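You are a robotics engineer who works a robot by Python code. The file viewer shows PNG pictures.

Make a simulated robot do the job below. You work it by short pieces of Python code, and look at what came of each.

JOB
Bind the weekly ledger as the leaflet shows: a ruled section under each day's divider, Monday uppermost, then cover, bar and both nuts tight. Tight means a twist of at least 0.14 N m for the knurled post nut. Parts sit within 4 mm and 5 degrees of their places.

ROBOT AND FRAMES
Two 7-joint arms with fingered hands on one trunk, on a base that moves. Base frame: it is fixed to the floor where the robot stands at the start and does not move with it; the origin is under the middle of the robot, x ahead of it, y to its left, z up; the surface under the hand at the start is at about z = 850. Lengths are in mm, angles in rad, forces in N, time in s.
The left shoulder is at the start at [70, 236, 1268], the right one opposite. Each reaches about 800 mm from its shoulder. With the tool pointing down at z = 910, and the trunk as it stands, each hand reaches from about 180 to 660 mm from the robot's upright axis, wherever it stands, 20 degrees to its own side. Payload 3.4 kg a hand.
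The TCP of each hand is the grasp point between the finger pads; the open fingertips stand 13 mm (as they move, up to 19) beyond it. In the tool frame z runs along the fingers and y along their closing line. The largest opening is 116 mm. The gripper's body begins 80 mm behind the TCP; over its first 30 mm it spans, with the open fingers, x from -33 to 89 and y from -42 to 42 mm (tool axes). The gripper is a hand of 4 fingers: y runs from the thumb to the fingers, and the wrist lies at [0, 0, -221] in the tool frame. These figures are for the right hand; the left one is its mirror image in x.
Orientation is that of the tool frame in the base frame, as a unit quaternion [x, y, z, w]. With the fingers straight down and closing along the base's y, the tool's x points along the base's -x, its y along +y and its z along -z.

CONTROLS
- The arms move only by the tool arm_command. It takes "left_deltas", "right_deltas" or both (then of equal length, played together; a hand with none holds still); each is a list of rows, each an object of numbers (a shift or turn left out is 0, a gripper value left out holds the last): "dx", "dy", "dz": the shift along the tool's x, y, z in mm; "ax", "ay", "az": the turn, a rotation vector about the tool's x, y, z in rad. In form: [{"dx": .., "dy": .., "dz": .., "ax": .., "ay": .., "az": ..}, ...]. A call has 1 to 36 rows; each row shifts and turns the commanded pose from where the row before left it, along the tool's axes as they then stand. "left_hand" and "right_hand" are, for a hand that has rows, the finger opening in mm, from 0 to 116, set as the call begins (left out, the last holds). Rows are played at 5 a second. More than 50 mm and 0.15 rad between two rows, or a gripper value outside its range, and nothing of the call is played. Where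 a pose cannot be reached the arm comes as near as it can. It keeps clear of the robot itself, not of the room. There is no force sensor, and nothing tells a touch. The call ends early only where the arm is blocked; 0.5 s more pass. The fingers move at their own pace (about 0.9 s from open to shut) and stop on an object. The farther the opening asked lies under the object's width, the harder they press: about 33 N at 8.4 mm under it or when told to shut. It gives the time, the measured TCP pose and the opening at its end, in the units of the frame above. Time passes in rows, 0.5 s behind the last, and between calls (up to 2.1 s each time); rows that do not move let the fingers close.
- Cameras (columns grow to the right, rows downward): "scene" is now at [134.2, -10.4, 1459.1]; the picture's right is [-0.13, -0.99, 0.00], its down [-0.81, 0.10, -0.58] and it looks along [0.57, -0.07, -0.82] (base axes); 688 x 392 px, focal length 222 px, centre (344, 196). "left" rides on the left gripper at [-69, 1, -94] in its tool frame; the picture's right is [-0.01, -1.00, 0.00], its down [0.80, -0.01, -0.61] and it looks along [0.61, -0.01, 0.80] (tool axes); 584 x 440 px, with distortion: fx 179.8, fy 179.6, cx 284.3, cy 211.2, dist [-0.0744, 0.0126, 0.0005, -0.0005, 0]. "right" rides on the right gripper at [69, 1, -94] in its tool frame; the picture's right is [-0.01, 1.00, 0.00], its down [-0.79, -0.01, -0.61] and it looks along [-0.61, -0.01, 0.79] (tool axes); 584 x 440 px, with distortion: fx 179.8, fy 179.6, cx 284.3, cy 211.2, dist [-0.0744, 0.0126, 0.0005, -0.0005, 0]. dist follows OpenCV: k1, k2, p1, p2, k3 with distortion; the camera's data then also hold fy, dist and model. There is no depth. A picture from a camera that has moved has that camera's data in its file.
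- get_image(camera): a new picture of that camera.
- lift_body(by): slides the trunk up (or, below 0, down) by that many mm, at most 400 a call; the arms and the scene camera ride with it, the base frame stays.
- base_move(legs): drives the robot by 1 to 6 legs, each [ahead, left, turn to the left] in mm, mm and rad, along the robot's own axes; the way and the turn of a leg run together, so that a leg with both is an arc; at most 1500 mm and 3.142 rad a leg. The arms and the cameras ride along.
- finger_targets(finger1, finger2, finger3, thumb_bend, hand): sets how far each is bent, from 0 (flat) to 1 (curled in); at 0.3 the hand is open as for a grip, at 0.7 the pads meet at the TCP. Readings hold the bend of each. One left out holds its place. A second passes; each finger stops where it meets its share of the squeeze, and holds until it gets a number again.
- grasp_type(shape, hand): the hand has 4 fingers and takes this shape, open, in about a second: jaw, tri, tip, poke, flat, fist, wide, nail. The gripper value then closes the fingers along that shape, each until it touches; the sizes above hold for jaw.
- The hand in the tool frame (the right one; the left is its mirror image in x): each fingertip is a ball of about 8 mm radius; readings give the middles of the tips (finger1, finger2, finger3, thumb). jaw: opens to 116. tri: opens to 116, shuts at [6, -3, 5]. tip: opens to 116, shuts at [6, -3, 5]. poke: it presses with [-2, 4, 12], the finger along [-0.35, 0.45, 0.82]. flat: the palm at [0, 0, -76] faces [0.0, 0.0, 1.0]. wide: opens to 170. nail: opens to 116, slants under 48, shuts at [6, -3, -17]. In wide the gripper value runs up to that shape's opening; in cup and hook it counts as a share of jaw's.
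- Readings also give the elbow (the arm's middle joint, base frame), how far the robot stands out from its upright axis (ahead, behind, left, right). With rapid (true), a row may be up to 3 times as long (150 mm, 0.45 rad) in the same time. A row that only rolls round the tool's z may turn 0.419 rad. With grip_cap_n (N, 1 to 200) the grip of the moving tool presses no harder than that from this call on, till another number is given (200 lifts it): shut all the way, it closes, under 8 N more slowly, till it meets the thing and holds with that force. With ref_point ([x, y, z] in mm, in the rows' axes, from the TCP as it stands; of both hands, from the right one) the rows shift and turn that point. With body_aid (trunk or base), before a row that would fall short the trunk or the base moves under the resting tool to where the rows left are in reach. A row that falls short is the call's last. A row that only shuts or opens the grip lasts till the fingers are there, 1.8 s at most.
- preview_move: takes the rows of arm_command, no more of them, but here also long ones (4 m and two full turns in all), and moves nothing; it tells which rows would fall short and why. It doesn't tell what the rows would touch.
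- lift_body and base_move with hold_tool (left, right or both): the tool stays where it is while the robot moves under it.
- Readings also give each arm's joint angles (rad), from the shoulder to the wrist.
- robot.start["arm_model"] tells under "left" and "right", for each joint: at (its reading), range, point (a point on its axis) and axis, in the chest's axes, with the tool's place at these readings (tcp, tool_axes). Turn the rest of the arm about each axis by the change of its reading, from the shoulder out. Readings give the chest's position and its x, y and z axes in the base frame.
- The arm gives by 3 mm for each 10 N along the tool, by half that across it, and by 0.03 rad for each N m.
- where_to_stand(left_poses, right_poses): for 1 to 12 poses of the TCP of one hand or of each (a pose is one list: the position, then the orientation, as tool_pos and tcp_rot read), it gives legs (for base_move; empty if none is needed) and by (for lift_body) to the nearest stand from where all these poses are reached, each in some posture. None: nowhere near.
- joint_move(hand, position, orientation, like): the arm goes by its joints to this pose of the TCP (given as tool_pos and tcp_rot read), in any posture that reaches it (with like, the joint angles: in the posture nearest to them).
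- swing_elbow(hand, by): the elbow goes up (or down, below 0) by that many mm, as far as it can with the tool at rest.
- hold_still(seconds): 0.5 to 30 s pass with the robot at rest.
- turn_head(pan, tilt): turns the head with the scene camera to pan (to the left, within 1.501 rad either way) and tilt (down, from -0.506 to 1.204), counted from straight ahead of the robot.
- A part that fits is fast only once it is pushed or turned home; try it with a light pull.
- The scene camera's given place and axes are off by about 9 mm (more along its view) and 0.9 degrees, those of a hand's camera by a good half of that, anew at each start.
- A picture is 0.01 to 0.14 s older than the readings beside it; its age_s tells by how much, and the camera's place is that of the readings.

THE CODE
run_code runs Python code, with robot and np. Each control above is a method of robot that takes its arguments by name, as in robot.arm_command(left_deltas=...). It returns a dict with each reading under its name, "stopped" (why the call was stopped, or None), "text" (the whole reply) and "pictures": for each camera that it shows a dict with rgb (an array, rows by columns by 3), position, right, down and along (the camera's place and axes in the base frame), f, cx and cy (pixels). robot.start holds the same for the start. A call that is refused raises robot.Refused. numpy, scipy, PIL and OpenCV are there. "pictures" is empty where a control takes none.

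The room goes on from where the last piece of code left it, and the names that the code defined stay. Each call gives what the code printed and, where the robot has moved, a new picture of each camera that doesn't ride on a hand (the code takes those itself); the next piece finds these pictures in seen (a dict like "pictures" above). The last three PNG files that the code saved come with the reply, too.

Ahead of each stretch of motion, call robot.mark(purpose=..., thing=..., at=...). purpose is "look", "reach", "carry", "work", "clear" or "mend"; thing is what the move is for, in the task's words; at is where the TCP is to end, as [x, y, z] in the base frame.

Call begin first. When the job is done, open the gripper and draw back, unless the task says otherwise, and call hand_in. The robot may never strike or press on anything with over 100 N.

Request:
begin()

```text
The code runs in /workdir/runs/start0.
time_s: 0.0
left_tool_pos: [526.9, 190.5, 1110.1]
left_tcp_rot: [-0.001, 1.0, 0.0, 0.0]
left_opening: 116.0
left_shape: jaw
left_bend: [0.3, 0.3, 0.3, 0.3]
left_fingertips: [[-18.9, 66.2, 4.9], [19.3, 65.9, 4.8], [19.7, -65.8, 4.8], [-18.3, -65.5, 5.2]]
left_joint angles: [1.452, 0.665, -1.203, 1.515, -1.686, 1.857, -0.756]
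left_elbow: [299.8, 385.3, 1252.4]
right_tool_pos: [541.4, -214.1, 1117.4]
right_tcp_rot: [0.0, 1.0, 0.0, -0.001]
right_opening: 115.9
right_shape: jaw
right_bend: [0.3, 0.3, 0.3, 0.3]
right_fingertips: [[18.8, 66.3, 4.5], [-18.9, 66.1, 5.3], [-19.3, -65.7, 4.9], [19.2, -65.9, 4.9]]
right_joint angles: [1.484, 0.679, -1.213, 1.433, -1.686, 1.859, 2.295]
right_elbow: [298.6, -387.8, 1257.0]
trunk travel left (down, up): [-775.0, 165.0]
robot x, y, heading: [-5.2, 0.7, 0.0]
stands out: [622.0, 263.0, 458.0, 461.0]
chest position: [4.7, 0.7, 1268.3]
chest axes: [[1.0, 0.0, -0.0034], [0.0, 1.0, 0.0001], [0.0034, -0.0001, 1.0]]
head pan, tilt: [-0.129, 0.953]
at 0 s; pictures: scene
```

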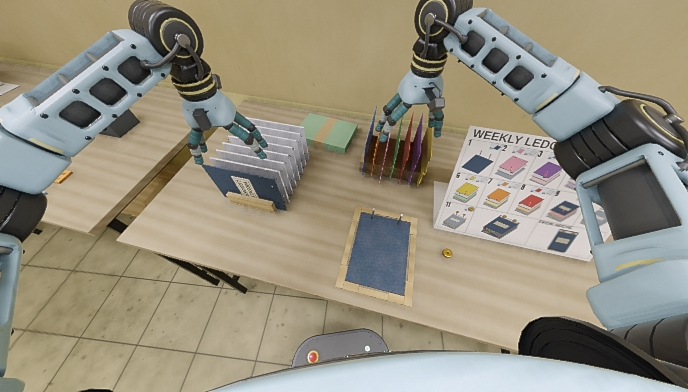

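```python
import numpy as np, cv2, json
from PIL import Image
print(robot.start.keys())
for k,v in robot.start.items():
    if k not in('pictures',): print(k, v)
def save(p,name,s=2,crop=None):
    im=p['rgb'] if isinstance(p,dict) else p
    if crop: im=im[crop[1]:crop[3],crop[0]:crop[2]]
    im=cv2.resize(np.ascontiguousarray(im),None,fx=s,fy=s,interpolation=cv2.INTER_CUBIC)
    Image.fromarray(im).save(name)
P={}
for c in ['scene','left','right']:
    r=robot.get_image(camera=c)
    P[c]=r['pictures'][c]
    print({k:v for k,v in P[c].items() if k!='rgb'})
    save(P[c],c+'.png',2.5)
```

```text
dict_keys(['stopped', 'text', 'time_s', 'left_tool_pos', 'left_tcp_rot', 'left_opening', 'left_shape', 'left_bend', 'left_fingertips', 'left_joint angles', 'left_elbow', 'right_tool_pos', 'right_tcp_rot', 'right_opening', 'right_shape', 'right_bend', 'right_fingertips', 'right_joint angles', 'right_elbow', 'trunk travel left (down, up)', 'robot x, y, heading', 'stands out', 'chest position', 'chest axes', 'head pan, tilt', 'pictures', 'arm_model'])
stopped None
text time_s: 0.0
left_tool_pos: [526.9, 190.5, 1110.1]
left_tcp_rot: [-0.001, 1.0, 0.0, 0.0]
left_opening: 116.0
left_shape: jaw
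left_bend: [0.3, 0.3, 0.3, 0.3]
left_fingertips: [[-18.9, 66.2, 4.9], [19.3, 65.9, 4.8], [19.7, -65.8, 4.8], [-18.3, -65.5, 5.2]]
left_joint angles: [1.452, 0.665, -1.203, 1.515, -1.686, 1.857, -0.756]
left_elbow: [299.8, 385.3, 1252.4]
right_tool_pos: [541.4, -214.1, 1117.4]
right_tcp_rot: [0.0, 1.0, 0.0, -0.001]
right_opening: 115.9
right_shape: jaw
right_bend: [0.3, 0.3, 0.3, 0.3]
right_fingertips: [[18.8, 66.3, 4.5], [-18.9, 66.1, 5.3], [-19.3, -65.7, 4.9], [19.2, -65.9, 4.9]]
right_joint angles: [1.484, 0.679, -1.213, 1.433, -1.686, 1.859, 2.295]
right_elbow: [298.6, -387.8, 1257.0]
trunk travel left (down, up): [-775.0, 165.0]
robot x, y, heading: [-5.2, 0.7, 0.0]
stands out: [622.0, 263.0, 458.0, 461.0]
chest position: [4.7, 0.7, 1268.3]
chest axes: [[1.0, 0.0, -0.0034], [0.0, 1.0, 0.0001], [0.0034, -0.0001, 1.0]]
head pan, tilt: [-0.129, 0.953]
time_s 0.0
left_tool_pos [526.9, 190.5, 1110.1]
left_tcp_rot [-0.001, 1.0, 0.0, 0.0]
left_opening 116.0
left_shape jaw
left_bend [0.3, 0.3, 0.3, 0.3]
left_fingertips [[-18.9, 66.2, 4.9], [19.3, 65.9, 4.8], [19.7, -65.8, 4.8], [-18.3, -65.5, 5.2]]
left_joint angles [1.452, 0.665, -1.203, 1.515, -1.686, 1.857, -0.756]
left_elbow [299.8, 385.3, 1252.4]
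right_tool_pos [541.4, -214.1, 1117.4]
right_tcp_rot [0.0, 1.0, 0.0, -0.001]
right_opening 115.9
right_shape jaw
right_bend [0.3, 0.3, 0.3, 0.3]
right_fingertips [[18.8, 66.3, 4.5], [-18.9, 66.1, 5.3], [-19.3, -65.7, 4.9], [19.2, -65.9, 4.9]]
right_joint angles [1.484, 0.679, -1.213, 1.433, -1.686, 1.859, 2.295]
right_elbow [298.6, -387.8, 1257.0]
trunk travel left (down, up) [-775.0, 165.0]
robot x, y, heading [-5.2, 0.7, 0.0]
stands out [622.0, 263.0, 458.0, 461.0]
chest position [4.7, 0.7, 1268.3]
chest axes [[1.0, 0.0, -0.0034], [0.0, 1.0, 0.0001], [0.0034, -0.0001, 1.0]]
head pan, tilt [-0.129, 0.953]
arm_model {'left': {'at': [1.45246, 0.66514, -1.20236, 1.51477, -1.68651, 1.85755, -0.75538], 'range': [[-1.15192, 2.96706], [-0.40143, 2.56563], [-2.56563, 2.56563], [0.03491, 2.51327], [-2.86234, 2.86234], [-2.00713, 2.00713], [-3.00197, 3.00197]], 'point': [[65.7, 169.3, 0.3], [65.7, 236.2, 0.3], [129.8, 286.8, -7.1], [297.1, 383.9, -16.0], [382.2, 335.0, 8.7], [517.6, 190.8, 67.8], [517.9, 190.9, 12.8]], 'axis': [[0.0, -1.0, 0.0001], [0.1147, 0.0001, 0.9934], [-0.7817, -0.6171, 0.0903], [0.1138, -0.2835, -0.9522], [-0.6561, 0.6983, -0.2863], [0.7279, 0.6856, 0.0042], [-0.0056, -0.0002, 1.0]], 'slides': [False, False, False, False, False, False, False], 'tcp': [518.8, 190.9, -153.6], 'tool_axes': [[-1.0, -0.0001, -0.0056], [-0.0001, 1.0, 0.0002], [0.0056, 0.0002, -1.0]]}, 'right': {'at': [1.4837, 0.67858, -1.21248, 1.43257, -1.68564, 1.8593, 2.29546], 'range': [[-1.15192, 2.96706], [-0.40143, 2.56563], [-2.56563, 2.56563], [0.03491, 2.51327], [-2.86234, 2.86234], [-2.00713, 2.00713], [-3.00197, 3.00197]], 'point': [[65.7, -169.1, 0.3], [65.7, -236.0, 0.3], [129.4, -287.5, -5.0], [295.5, -386.8, -8.8], [384.7, -345.8, 16.2], [532.5, -214.6, 75.7], [532.8, -214.6, 20.7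]], 'axis': [[0.0, -1.0, 0.0001], [-0.0835, -0.0001, -0.9965], [0.7757, -0.6277, -0.065], [-0.1411, -0.2729, 0.9516], [0.7162, 0.6355, 0.2885], [-0.6629, 0.7487, -0.0039], [0.0057, -0.0002, -1.0]], 'slides': [False, False, False, False, False, False, False], 'tcp': [533.7, -214.7, -145.7], 'tool_axes': [[-1.0, 0.0, -0.0057], [0.0, 1.0, -0.0002], [0.0057, -0.0002, -1.0]]}}
{'position': array([ 134.2,  -10.4, 1459.1]), 'right': array([-1.285e-01, -9.917e-01,  4.000e-04]), 'down': array([-0.8104,  0.1048, -0.5765]), 'along': array([ 0.5717, -0.0743, -0.8171]), 'f': 222.1, 'cx': 344.0, 'cy': 196.0, 'age_s': 0.027}
{'position': array([ 595. ,  191.1, 1204.6]), 'right': array([ 0.0088, -1.    , -0.0012]), 'down': array([-0.7942, -0.0077,  0.6076]), 'along': array([-0.6076, -0.0044, -0.7943]), 'f': 179.8, 'cx': 284.3, 'cy': 211.2, 'fy': 179.6, 'dist': array([-0.0744,  0.0126,  0.0005, -0.0005,  0.    ]), 'model': 'radial', 'age_s': 0.019}
{'position': array([ 472.4, -215. , 1213.3]), 'right': array([ 0.0089,  1.    , -0.0011]), 'down': array([ 0.7957, -0.0064,  0.6056]), 'along': array([ 0.6056, -0.0063, -0.7957]), 'f': 179.8, 'cx': 284.3, 'cy': 211.2, 'fy': 179.6, 'dist': array([-0.0744,  0.0126,  0.0005, -0.0005,  0.    ]), 'model': 'radial', 'age_s': 0.022}
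at 0 s; pictures: scene.png, left.png, right.png
```

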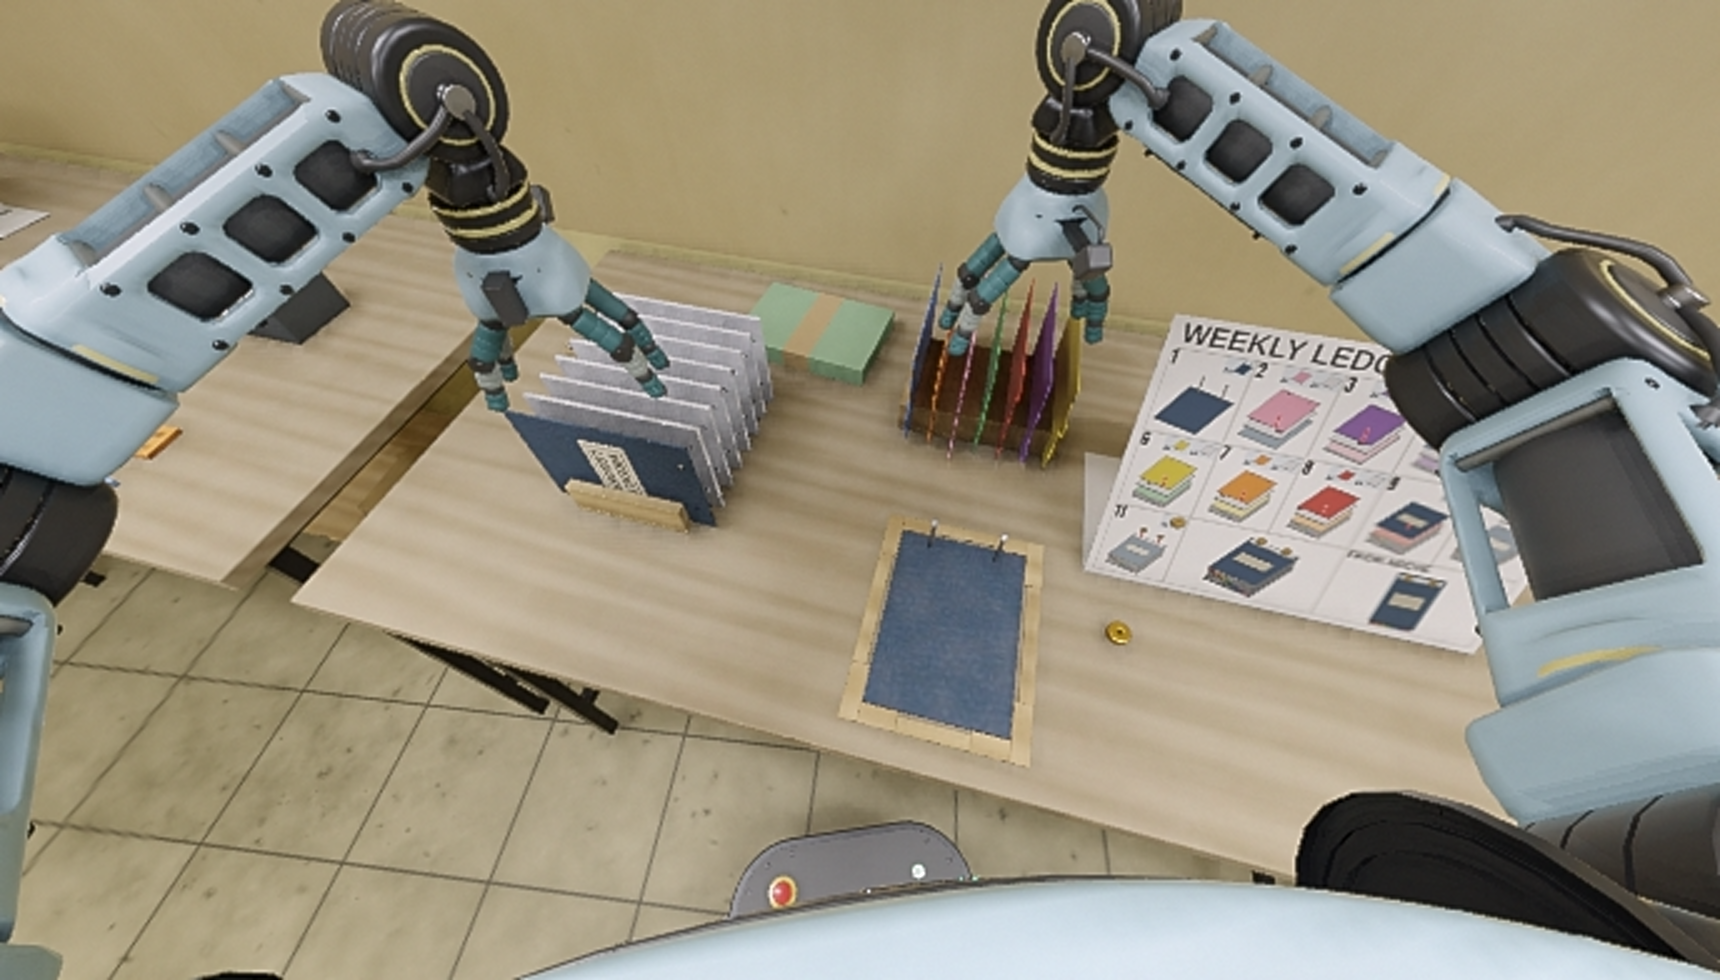

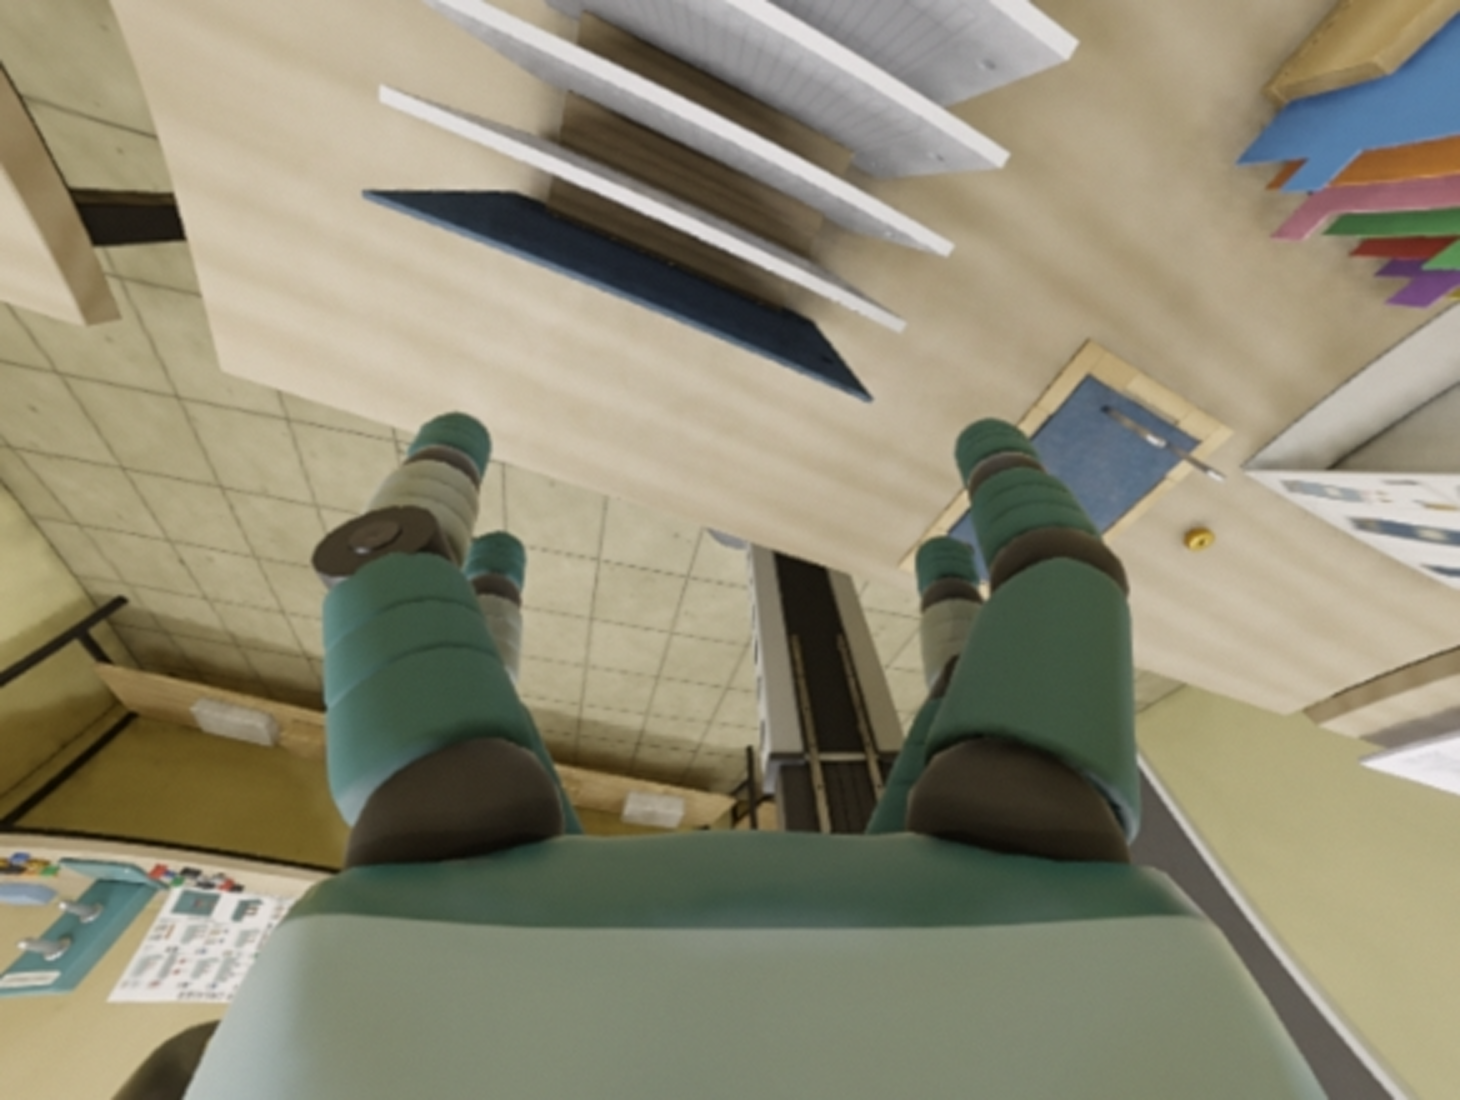

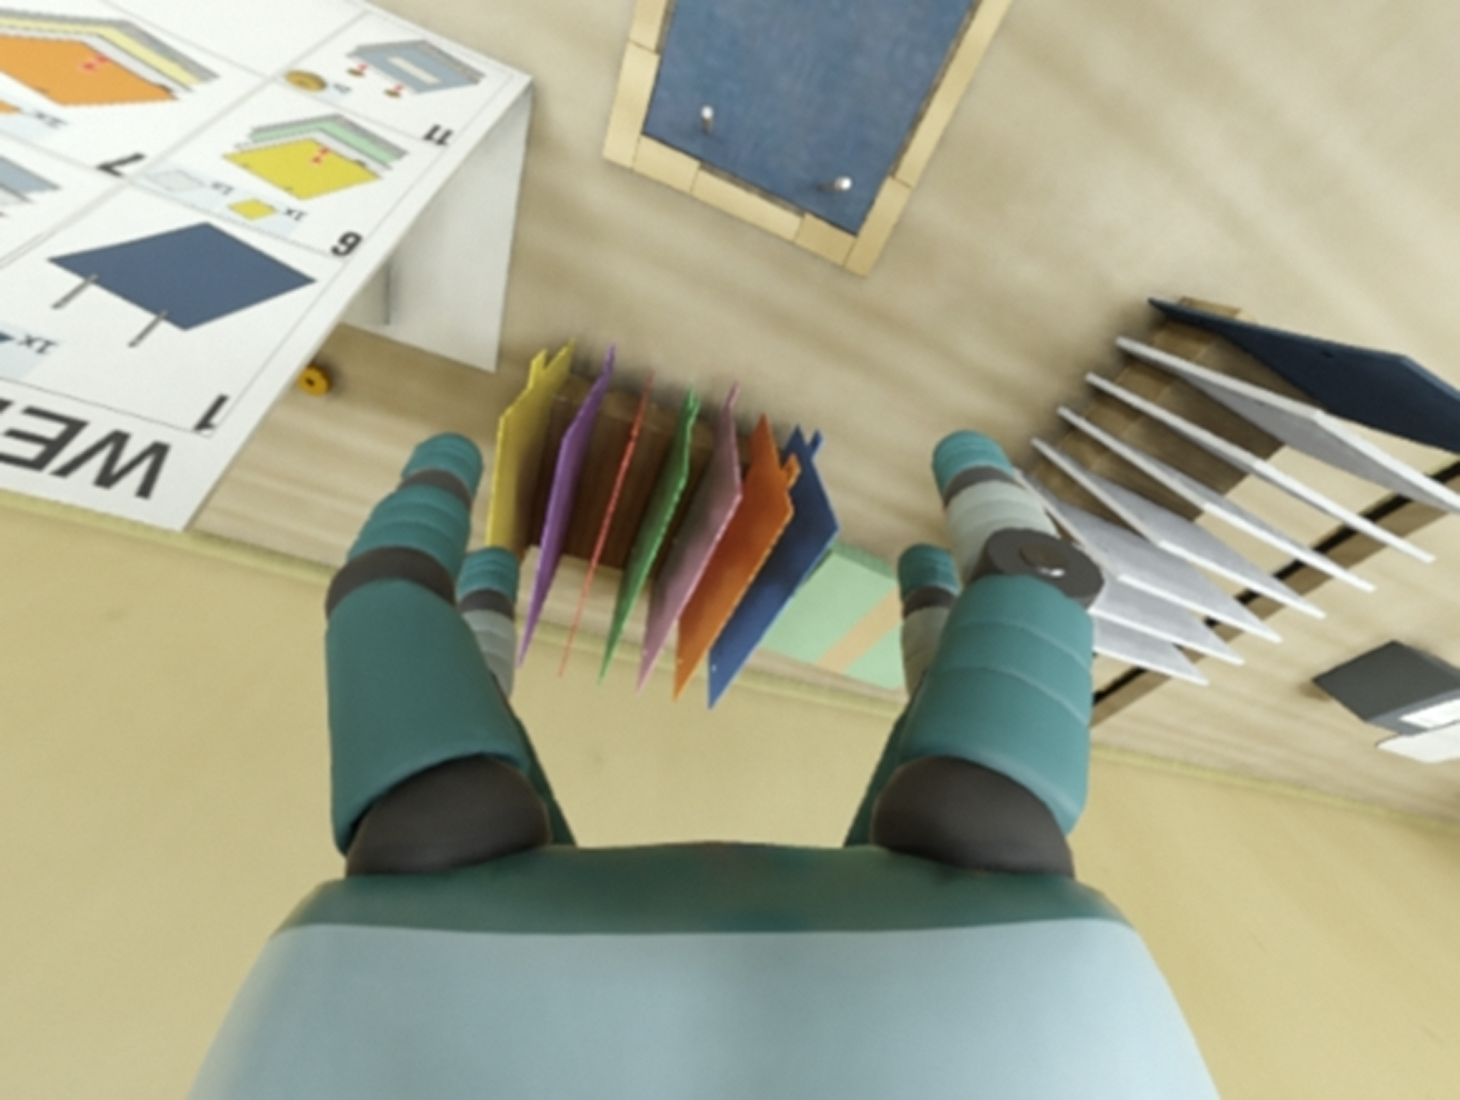

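```python
save(P['scene'],'a.png',7,(425,115,625,270))
save(P['right'],'b.png',5,(0,0,260,230))
save(P['scene'],'c.png',6,(190,90,460,310))
```

```text
at 0 s; pictures: a.png, b.png, c.png
```

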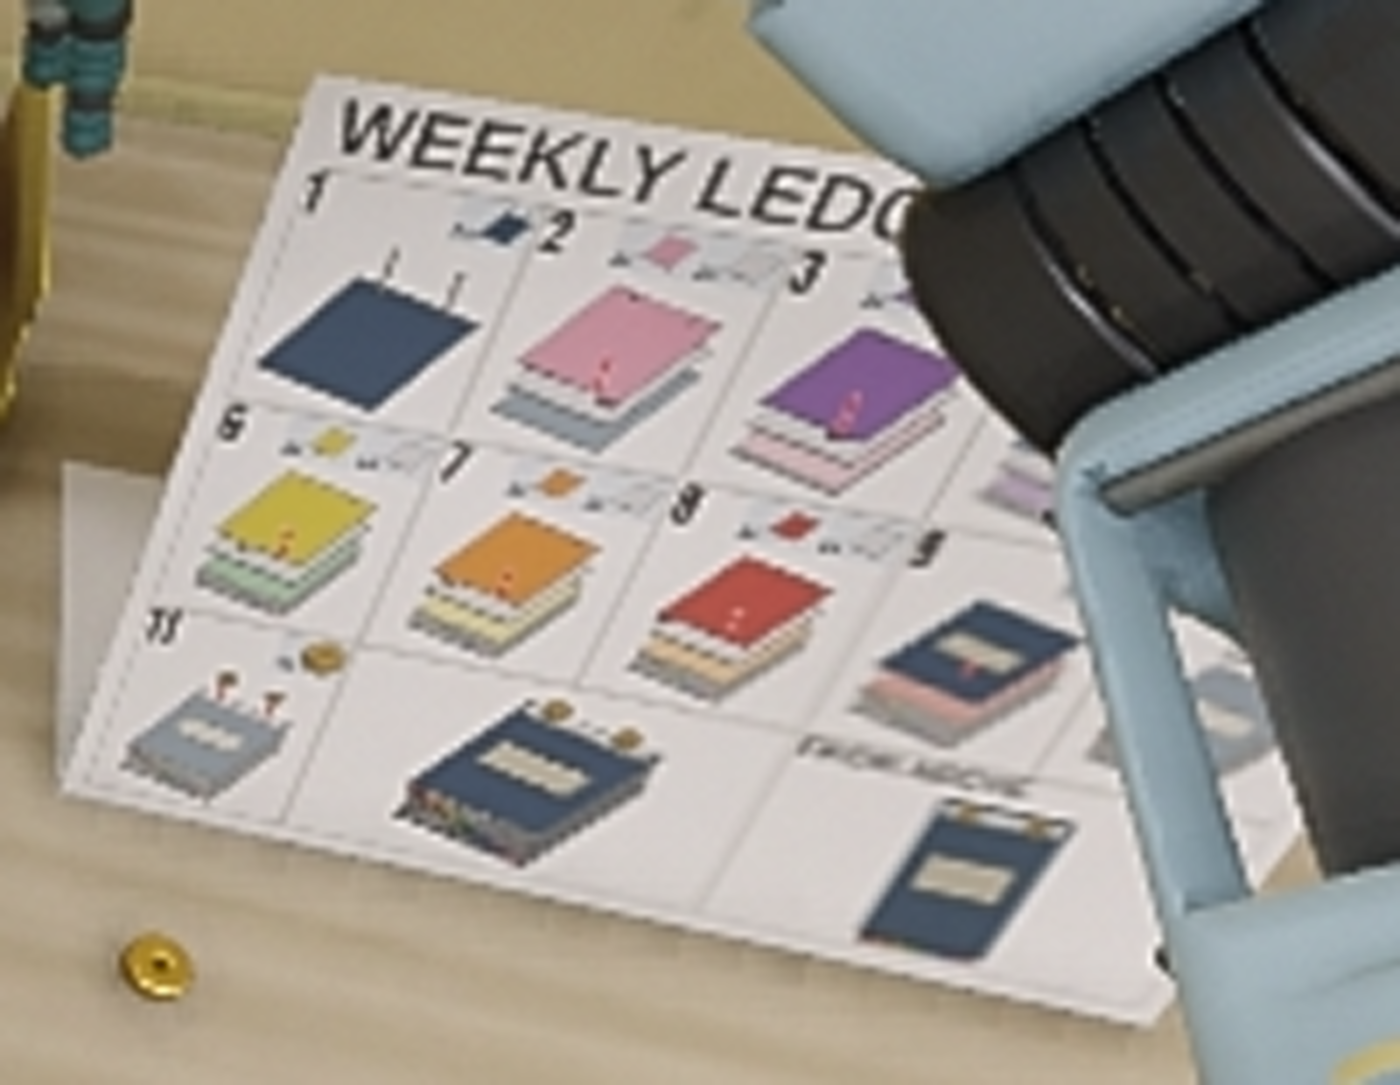

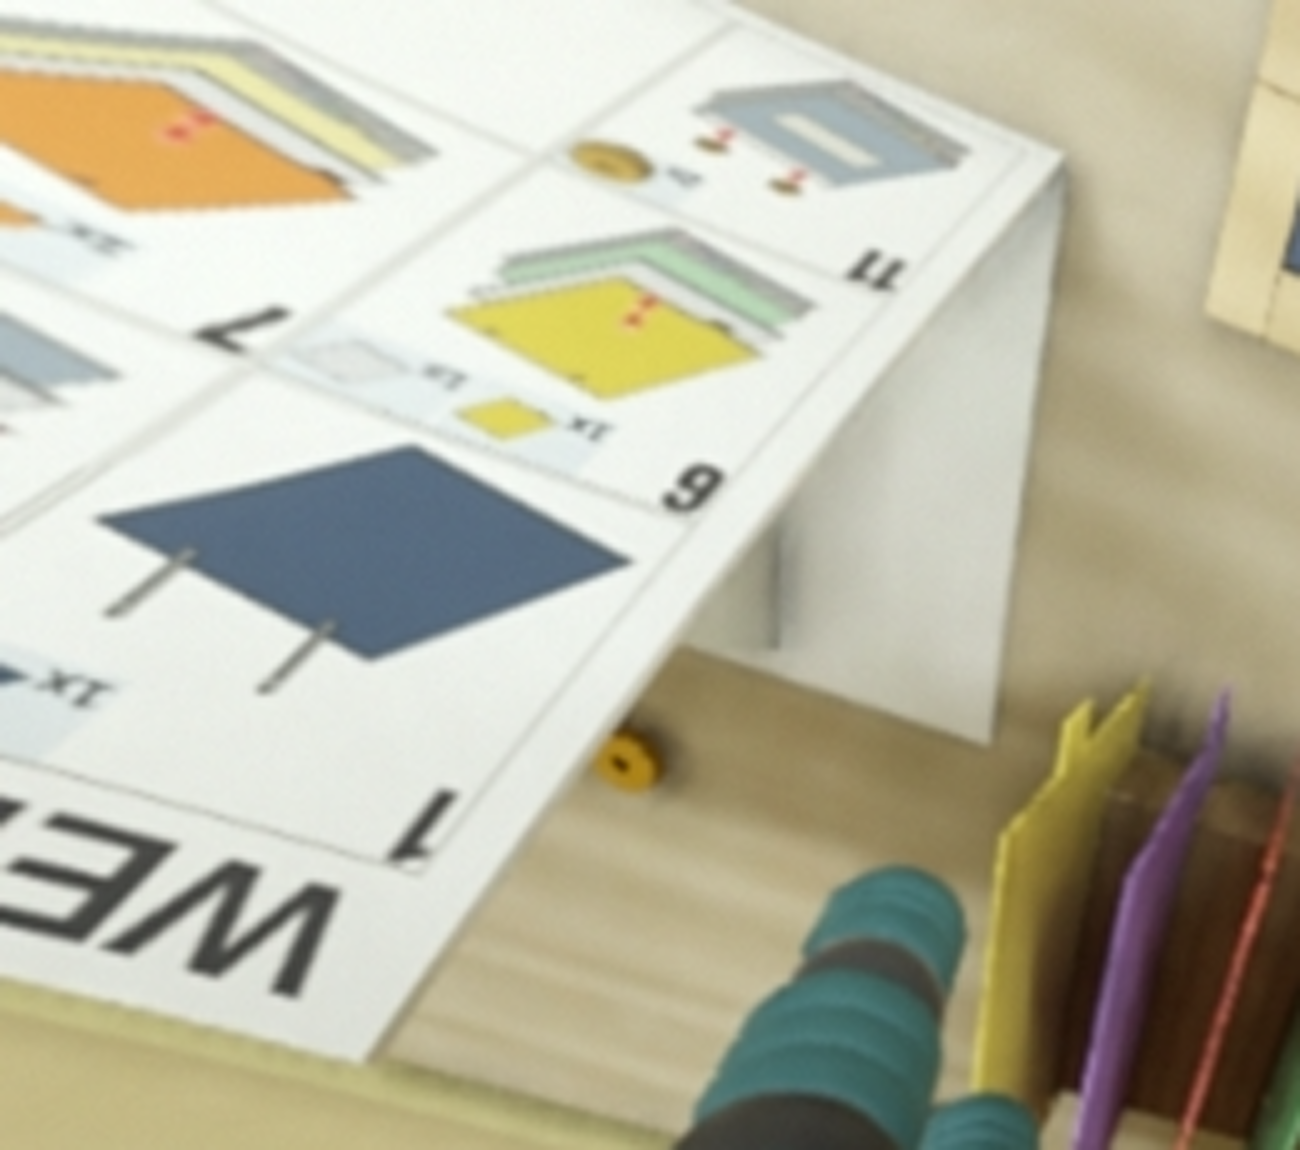

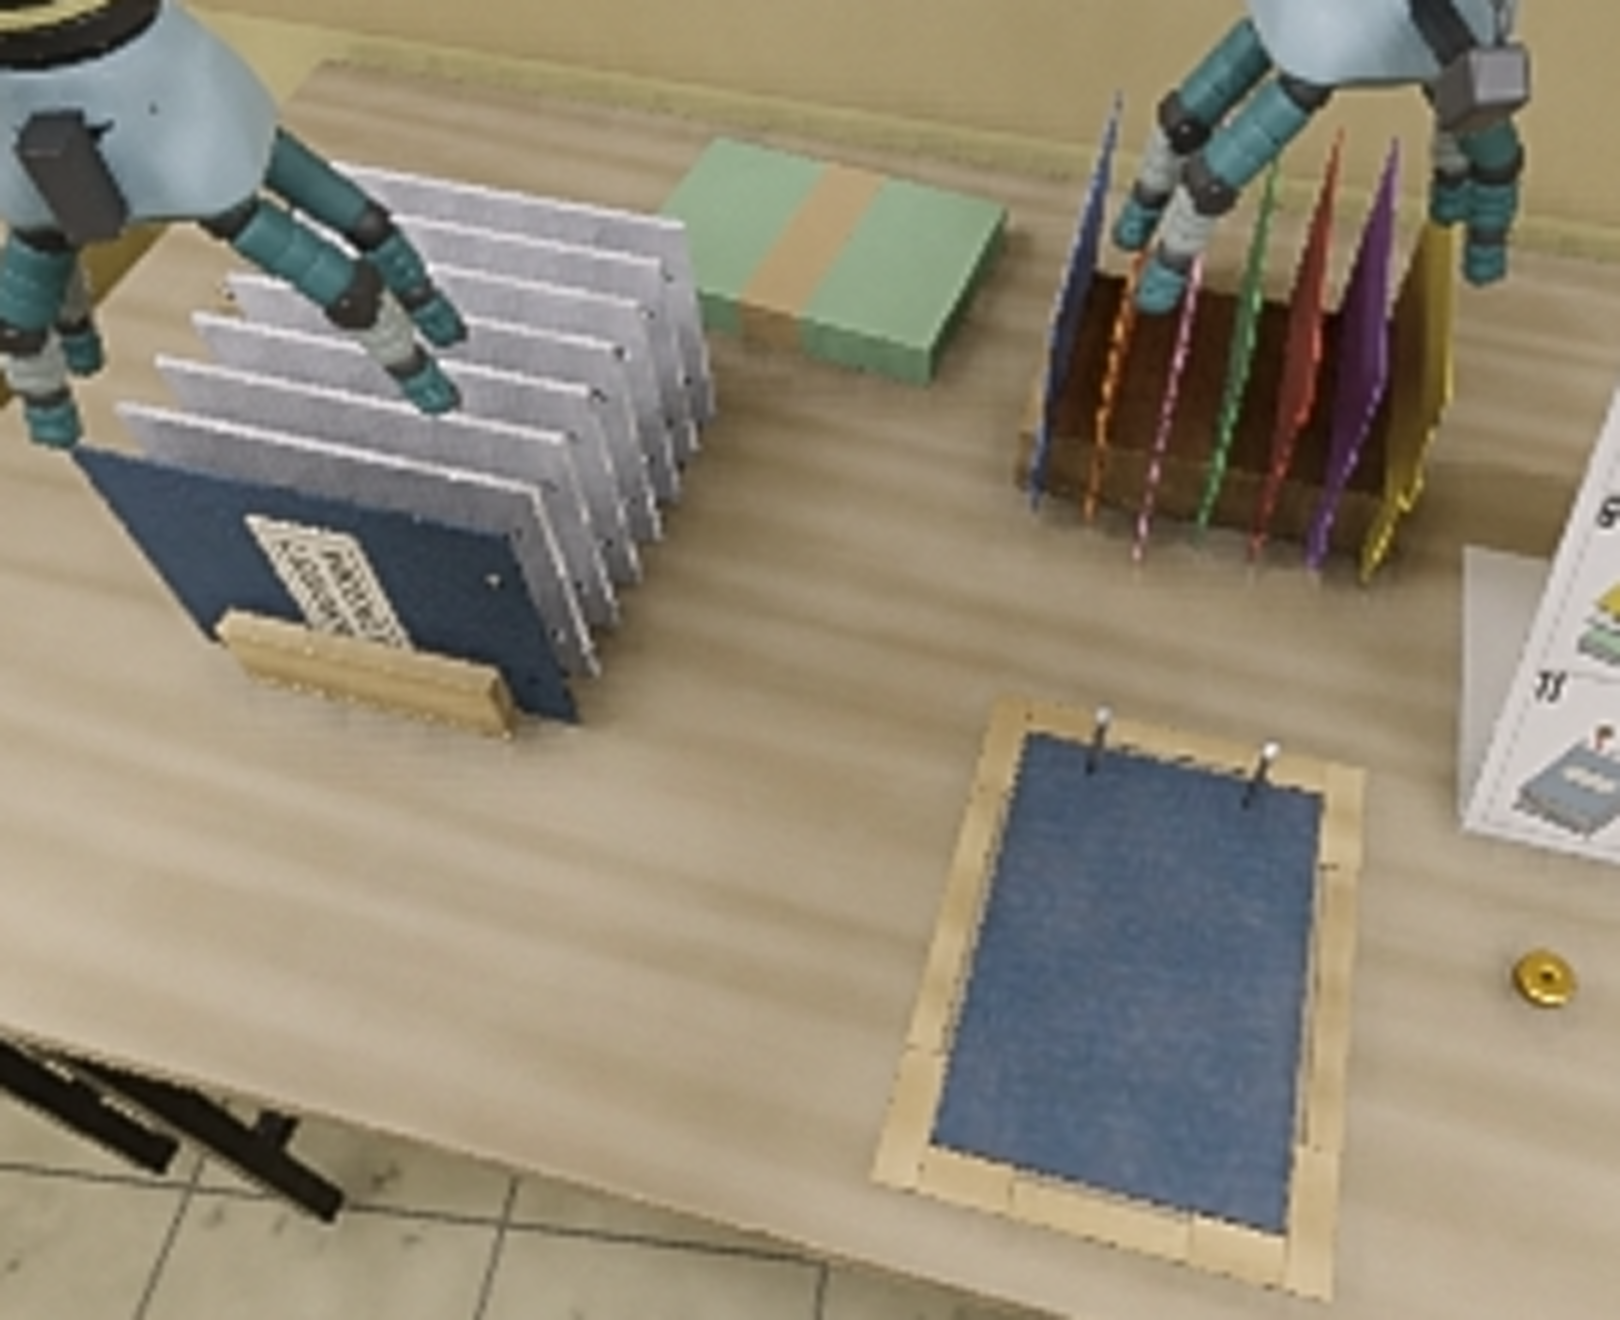

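```python
from scipy.spatial.transform import Rotation as Rot
np.set_printoptions(precision=2,suppress=True,linewidth=160)
def Kmat(p): return np.array([[p['f'],0,p['cx']],[0,p.get('fy',p['f']),p['cy']],[0,0,1.]])
def camR(p):
    M=np.stack([p['right'],p['down'],p['along']],1).astype(float)
    u,s,vt=np.linalg.svd(M); return u@vt
def ray(p,u,v):
    if 'dist' in p:
        xy=cv2.undistortPointsIter(np.array([[[u,v]]],float),Kmat(p),np.array(p['dist'],float),None,None,(cv2.TERM_CRITERIA_COUNT,50,1e-9))[0,0]
    else: xy=np.array([(u-p['cx'])/p['f'],(v-p['cy'])/p['f']])
    d=camR(p)@np.array([xy[0],xy[1],1.]); return np.array(p['position'],float),d/np.linalg.norm(d)
def onz(p,u,v,z=850):
    o,d=ray(p,u,v); return o+d*(z-o[2])/d[2]
def proj(p,X):
    X=np.atleast_2d(np.array(X,float)); c=(X-p['position'])@camR(p)
    x=c[:,0]/c[:,2]; y=c[:,1]/c[:,2]
    if 'dist' in p:
        k1,k2,p1,p2,k3=p['dist']; r2=x*x+y*y; f=1+k1*r2+k2*r2*r2
        x,y=x*f+2*p1*x*y+p2*(r2+2*x*x), y*f+p1*(r2+2*y*y)+2*p2*x*y
    return np.stack([p['f']*x+p['cx'],p.get('fy',p['f'])*y+p['cy']],1)
def tri(obs):
    A=np.zeros((3,3));b=np.zeros(3)
    for p,u,v in obs:
        o,d=ray(p,u,v);M=np.eye(3)-np.outer(d,d);A+=M;b+=M@o
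    X=np.linalg.solve(A,b)
    return X,[ (proj(p,X)[0]-[u,v]).round(1) for p,u,v in obs]
S=P['scene'];L=P['left'];R_=P['right']
def c6(x,y): return (190+(x+.5)/6-.5,90+(y+.5)/6-.5)
def s25(x,y): return ((x+.5)/2.5-.5,(y+.5)/2.5-.5)
for n,q in dict(b_fl=(1028,733),b_fr=(1324,795),b_nr=(1286,1236),b_nl=(930,1143),nut=(1545,978),postLb=(1091,770),postRb=(1246,803),cov_b=(578,722),rack=(512,738),rack2=(1018,475),leaf=(1462,828)).items():
    print(n,onz(S,*c6(*q)))
for n,q in dict(tab_nl=(291,602),tab_n=(1290,870),tab_fl=(610,252),tab_f=(1160,325),leafr=(1470,652)).items(): print(n,onz(S,*s25(*q)))
print('postL top',tri([(S,*c6(1102,715)),(R_,*s25(843,184)),(L,*s25(1160,443))]))
print('postR top',tri([(S,*c6(1270,750)),(R_,*s25(707,113)),(L,*s25(1221,476))]))
print('cover tr',tri([(S,*c6(512,535)),(L,*s25(871,401))]))
print('cover tl',tri([(S,*c6(75,447)),(L,*s25(363,193))]))
print('sec1 tr',tri([(S,*c6(535,487)),(L,*s25(904,326))]))
print('sec1 tl',tri([(S,*c6(118,405)),(L,*s25(380,94))]))
print('nut',tri([(S,*c6(1545,978)),(L,*s25(1198,539))]))
print('nut2',onz(R_,*s25(315,381),855))
print('b_fl',tri([(S,*c6(1028,733)),(R_,*s25(857,236)),(L,*s25(1090,373))]))
print('b_fr',tri([(S,*c6(1324,795)),(R_,*s25(642,133))]))
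print('leaf top left',tri([(S,425+318/7,115+75/7),(R_,*s25(183,530))]))
print('leaf bot left',tri([(S,*c6(1462,828)),(R_,*s25(531,77)),(L,*s25(1243,468))]))
print('leaf base back left',tri([(S,*c6(1464,547)),(R_,*s25(496,373))]))
print('blue far top',tri([(S,*c6(1119,92)),(R_,*s25(710,709))]))
print('purple far top',tri([(S,*c6(1396,138)),(R_,*s25(520,668))]))
print('purple near top',tri([(S,*c6(1385,380)),(R_,*s25(562,440))]))
```

```text
b_fl [ 492.31 -111.54  850.  ]
b_fr [ 435.88 -256.78  850.  ]
b_nr [ 232.56 -177.42  850.  ]
b_nl [289.84 -32.34 850.  ]
nut [ 327.33 -331.4   850.  ]
postLb [ 465.84 -140.33  850.  ]
postRb [ 436.52 -215.58  850.  ]
cov_b [530.   126.34 850.  ]
rack [524.43 160.9  850.  ]
rack2 [ 674.69 -137.14  850.  ]
leaf [ 408.49 -320.71  850.  ]
tab_nl [487.49 619.12 850.  ]
tab_n [  93.37 -397.54  850.  ]
tab_fl [1180.58  340.96  850.  ]
tab_f [ 837.3  -615.05  850.  ]
leafr [ 255.11 -711.06  850.  ]
postL top (array([ 461.5 , -141.76,  916.47]), [array([ 1.3, -1. ]), array([ 2. , -2.5]), array([-1.5, -1.2])])
postR top (array([ 432.64, -215.86,  915.57]), [array([ 1., -1.]), array([ 1. , -1.3]), array([-1.8, -0.4])])
cover tr (array([ 521.9 ,  119.84, 1014.91]), [array([-0.1,  0.1]), array([ 0.3, -0.1])])
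cover tl (array([ 599.31,  316.99, 1014.88]), [array([0.6, 0.1]), array([-1.8,  0.2])])
sec1 tr (array([ 552.8 ,  111.76, 1010.76]), [array([ 0.1, -0. ]), array([-0.2,  0.1])])
sec1 tl (array([ 625.93,  302.87, 1013.1 ]), [array([1.3, 0.2]), array([-4. ,  0.5])])
nut (array([ 324.34, -326.12,  861.82]), [array([ 0.2, -0.3]), array([-0.5,  0. ])])
nut2 [ 585.44 -550.53  855.  ]
b_fl (array([ 491.04, -113.87,  855.08]), [array([ 0.9, -0.6]), array([ 1.1, -1. ]), array([-1. , -0.5])])
b_fr (array([ 435.42, -257.72,  850.18]), [array([0.4, 0.1]), array([0.6, 0.3])])
leaf top left (array([ 547.36, -378.14, 1112.64]), [array([ 0.1, -0.3]), array([ 0.6, -0.7])])
leaf bot left (array([ 406.98, -320.41,  855.86]), [array([ 0.7, -0.4]), array([0.9, 0.4]), array([-1. ,  0.1])])
leaf base back left (array([ 588.36, -392.94,  845.59]), [array([ 0.7, -0.1]), array([1.2, 0.1])])
blue far top (array([ 846.15, -219.92,  992.12]), [array([-0.,  0.]), array([-0.,  0.])])
purple far top (array([ 876.89, -424.61,  924.72]), [array([ 0.2, -0.5]), array([ 0.4, -0.7])])
purple near top (array([ 572.52, -290.7 , 1007.29]), [array([0.4, 0.1]), array([0.8, 0.3])])
at 0 s; pictures: none, as the robot has not moved
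```

```python
import time
def ony(p,u,v,y):
    o,d=ray(p,u,v); return o+d*(y-o[1])/d[1]
for q in [(797,560),(815,650),(838,755),(842,770),(850,830)]: print(q,ony(L,*s25(*q),0.7))
print('base front',onz(S,*s25(850,825),250),onz(S,*s25(850,825),300))
robot.mark(purpose='look',thing='leaflet and bar',at=[541,-214,1117])
r=robot.turn_head(pan=-0.65,tilt=0.8)
print(r['text'])
S2=robot.get_image(camera='scene')['pictures']['scene']
save(S2,'a.png',2.5)
```

```text
(797, 560) [-48.21   0.7  473.14]
(815, 650) [-59.9    0.7  703.48]
(838, 755) [-55.8    0.7  896.25]
(842, 770) [-51.59   0.7  920.06]
(850, 830) [-72.25   0.7  991.28]
base front [223.88  -2.17 250.  ] [220.17  -2.51 300.  ]
time_s: 1.4
left_tool_pos: [527.3, 190.6, 1110.5]
left_tcp_rot: [-0.001, 1.0, 0.0, 0.0]
left_opening: 116.0
left_shape: jaw
left_bend: [0.3, 0.3, 0.3, 0.3]
left_fingertips: [[-18.9, 66.2, 4.9], [19.3, 65.9, 4.8], [19.7, -65.8, 4.8], [-18.3, -65.5, 5.2]]
left_joint angles: [1.454, 0.663, -1.203, 1.511, -1.686, 1.859, -0.757]
left_elbow: [304.6, 382.3, 1252.1]
right_tool_pos: [541.8, -214.1, 1117.8]
right_tcp_rot: [0.0, 1.0, 0.0, -0.001]
right_opening: 115.9
right_shape: jaw
right_bend: [0.3, 0.3, 0.3, 0.3]
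right_fingertips: [[18.8, 66.3, 4.5], [-18.9, 66.1, 5.3], [-19.3, -65.7, 4.9], [19.2, -65.9, 4.9]]
right_joint angles: [1.485, 0.677, -1.213, 1.428, -1.686, 1.861, 2.293]
right_elbow: [299.7, -384.6, 1259.5]
trunk travel left (down, up): [-775.0, 165.0]
robot x, y, heading: [-5.2, 0.7, 0.0]
stands out: [622.0, 263.0, 458.0, 460.0]
chest position: [4.7, 0.7, 1268.3]
chest axes: [[1.0, 0.0, -0.0034], [0.0, 1.0, 0.0001], [0.0034, -0.0001, 1.0]]
head pan, tilt: [-0.649, 0.799]
at 1 s; pictures: scene, a.png
```

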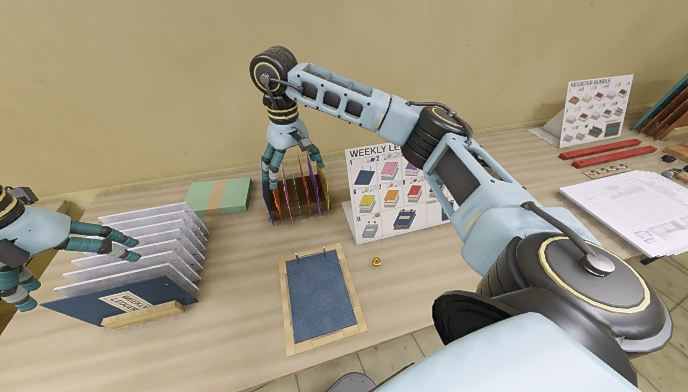

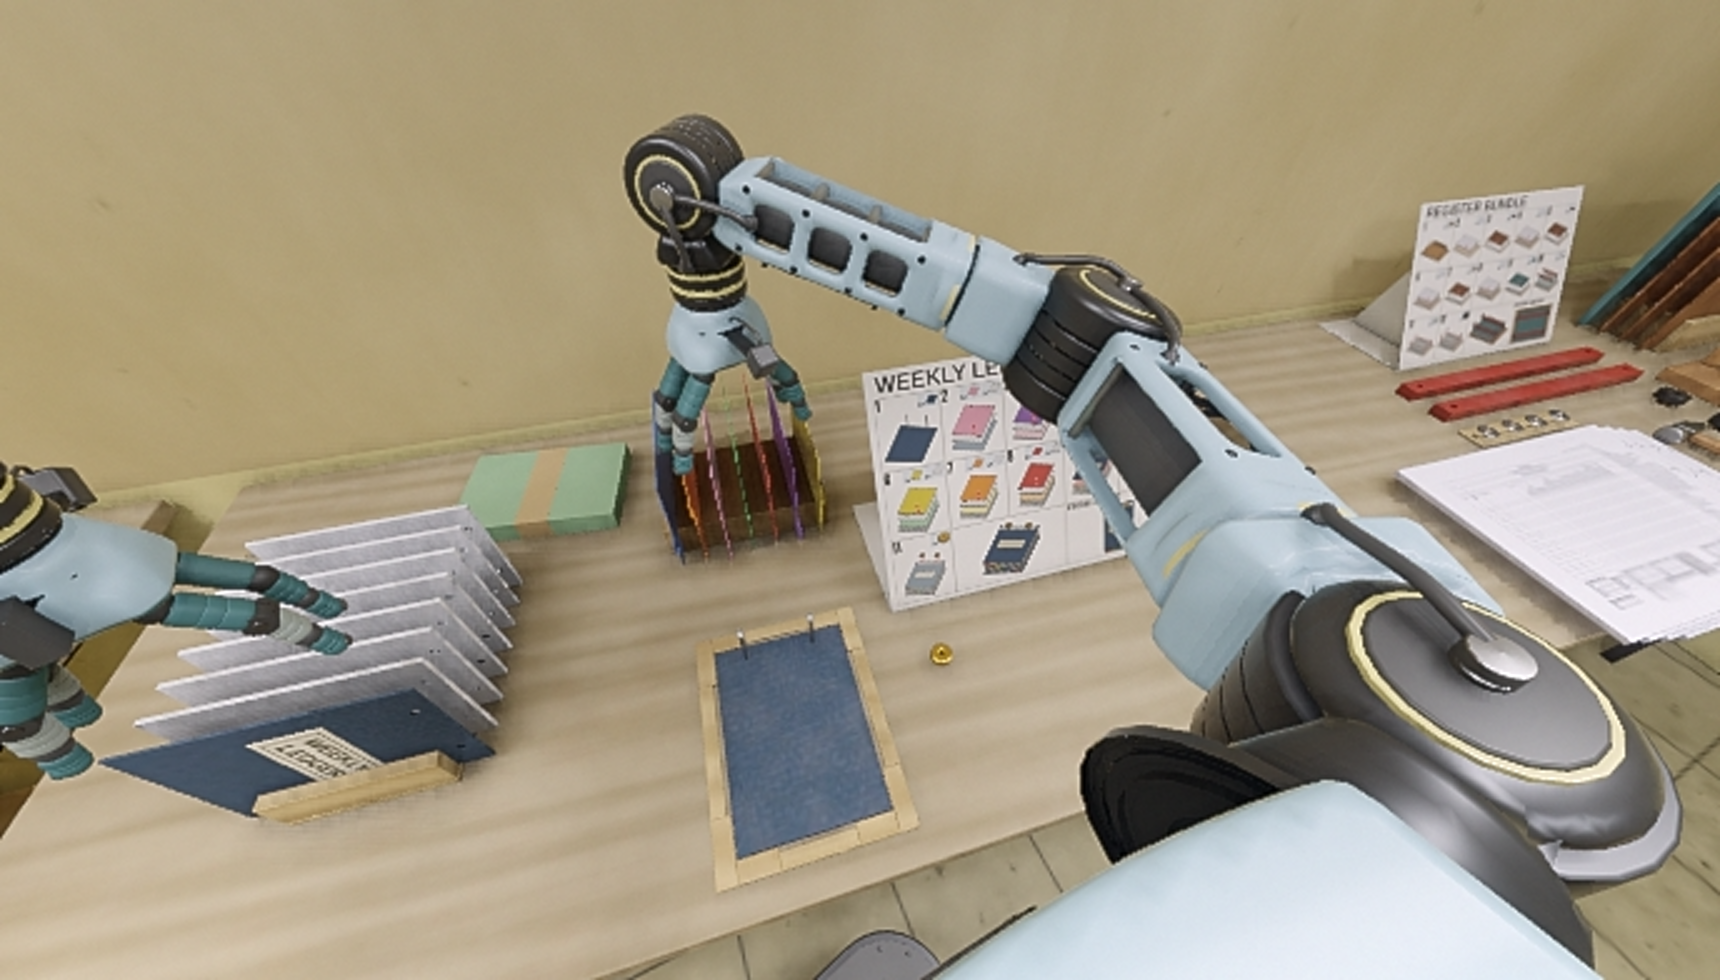

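```python
from scipy.optimize import least_squares
AM=robot.start['arm_model']
def fk(h,q,full=False):
    m=AM[h]; Rm=np.eye(3); t=np.zeros(3); pts=[]
    for i in range(7):
        a=np.array(m['axis'][i]);a=a/np.linalg.norm(a);p=np.array(m['point'][i])
        pts.append(Rm@p+t)
        Ri=Rot.from_rotvec(a*(q[i]-m['at'][i])).as_matrix()
        t=t+Rm@(p-Ri@p); Rm=Rm@Ri
    T=np.array(m['tool_axes']).T
    out=(Rm@np.array(m['tcp'])+t, Rm@T)
    return out+(np.array(pts),) if full else out
TH=np.radians(-21.5)
def Rz(a): return Rot.from_rotvec([0,0,a]).as_matrix()
RT=Rz(TH)
def W(p): return RT@np.array(p,float)   # table -> base
def Tb(p): return RT.T@np.array(p,float)
U,V,Z=np.eye(3)
def tool(h,zt,c):
    zt=np.array(zt,float);zt/=np.linalg.norm(zt);c=np.array(c,float);c=c-zt*(c@zt);c/=np.linalg.norm(c)
    x=c if h=='right' else -c
    return np.stack([x,np.cross(zt,x),zt],1)
def ik(h,p,Rm,q0,w=0.02,qref=None):
    lo,hi=np.array(AM[h]['range']).T
    qref=np.array(q0 if qref is None else qref)
    def f(q):
        a,b=fk(h,q); return np.r_[(a-p)/100,Rot.from_matrix(b@Rm.T).as_rotvec()*2,w*(q-qref)]
    s=least_squares(f,np.clip(q0,lo+.03,hi-.03),bounds=(lo+.02,hi-.02))
    a,b=fk(h,s.x); return s.x,np.linalg.norm(a-p),Rot.from_matrix(b@Rm.T).magnitude()
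al=np.radians(22)
def plate_tool(h,a,d,al): return tool(h,np.sin(al)*a+np.cos(al)*d,-a)
for stand in [(125,40,1268)]:
  ch=np.array([stand[0]+10,stand[1],stand[2]])
  for h,poses in dict(left=[('obs',(520,170,1030),tool('left',-Z,-U)),('s1',(473,400,1000),plate_tool('left',-V,-Z,al)),('s7',(665,400,1000),plate_tool('left',-V,-Z,al)),('s7up',(665,380,1165),plate_tool('left',-V,-Z,al)),('mid',(520,170,1100),plate_tool('left',(U-V)/2**.5,(-Z-0.5*V-0.5*U)/1.5**.5,al)),('place',(400,60,915),plate_tool('left',U,-V,al))],
      right=[('obs',(520,-40,1030),tool('right',-Z,-U)),('blue',(730,90,1000),plate_tool('right',U,-Z,al)),('blueup',(720,90,1165),plate_tool('right',U,-Z,al)),('yel',(730,-90,1000),plate_tool('right',U,-Z,al)),('mid',(500,-60,1100),plate_tool('right',U,(V-Z)/2**.5,al)),('place',(385,-62,915),plate_tool('right',U,V,al))]).items():
    q=np.array(AM[h]['at']); 
    if h=='left': q[6]=1.5
    for n,p,Rm in poses:
        q,e,er=ik(h,np.array(p)-ch,Rm,q)
        pts=fk(h,q,True)[2]+ch
        print(h,n,q,round(e,1),round(er,3),'elbow',pts[3].round(),'wrist',pts[5].round())
save(S2,'a.png',7,(240,40,380,230))
save(S2,'b.png',7,(0,170,220,340))
```

```text
left obs [ 1.19  0.77 -1.23  2.1  -1.77  1.77  2.84] 0.0 0.0 elbow [ 404.  447. 1198.] wrist [ 520.  170. 1251.]
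left s1 [ 1.25  1.74 -1.49  2.06 -1.25  1.24  0.22] 0.0 0.0 elbow [ 184.  551. 1276.] wrist [ 473.  483. 1205.]
left s7 [ 1.37  1.04 -1.47  1.18 -1.25  1.42  0.09] 0.0 0.0 elbow [ 362.  497. 1239.] wrist [ 665.  483. 1205.]
left s7up [ 1.67  1.   -1.4   1.19 -1.23  1.75  0.28] 0.0 0.0 elbow [ 372.  490. 1292.] wrist [ 665.  463. 1370.]
left mid [ 1.54  1.21 -1.54  2.06 -0.99  1.16  1.64] 0.0 0.0 elbow [ 324.  522. 1266.] wrist [ 545.  312. 1268.]
left place [-0.41  0.79 -0.7   1.95 -0.39  0.55  0.6 ] 0.0 0.0 elbow [ 140.  458. 1071.] wrist [317. 265. 915.]
right obs [ 1.26  0.6  -1.31  2.02 -1.76  1.75  2.94] 0.0 0.0 elbow [ 433. -328. 1203.] wrist [ 520.  -40. 1251.]
right blue [ 1.38 -0.04 -1.5   1.   -2.1   1.35  2.65] 0.1 0.0 elbow [ 469. -157. 1221.] wrist [ 647.   90. 1205.]
right blueup [ 1.65 -0.05 -1.33  1.02 -1.96  1.62  2.59] 0.0 0.0 elbow [ 471. -155. 1298.] wrist [ 637.   90. 1370.]
right yel [ 1.34  0.55 -1.46  1.49 -2.07  1.33  2.54] 0.0 0.0 elbow [ 443. -316. 1217.] wrist [ 647.  -90. 1205.]
right mid [ 1.32  1.42 -1.41  2.49 -1.6   0.71  2.75] 10.7 0.055 elbow [ 269. -462. 1256.] wrist [ 439. -210. 1246.]
right place [ 0.67  1.2  -2.03  1.94 -2.43 -0.89  2.93] 0.0 0.0 elbow [ 269. -441. 1163.] wrist [ 302. -267.  915.]
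at 1 s; pictures: a.png, b.png
```

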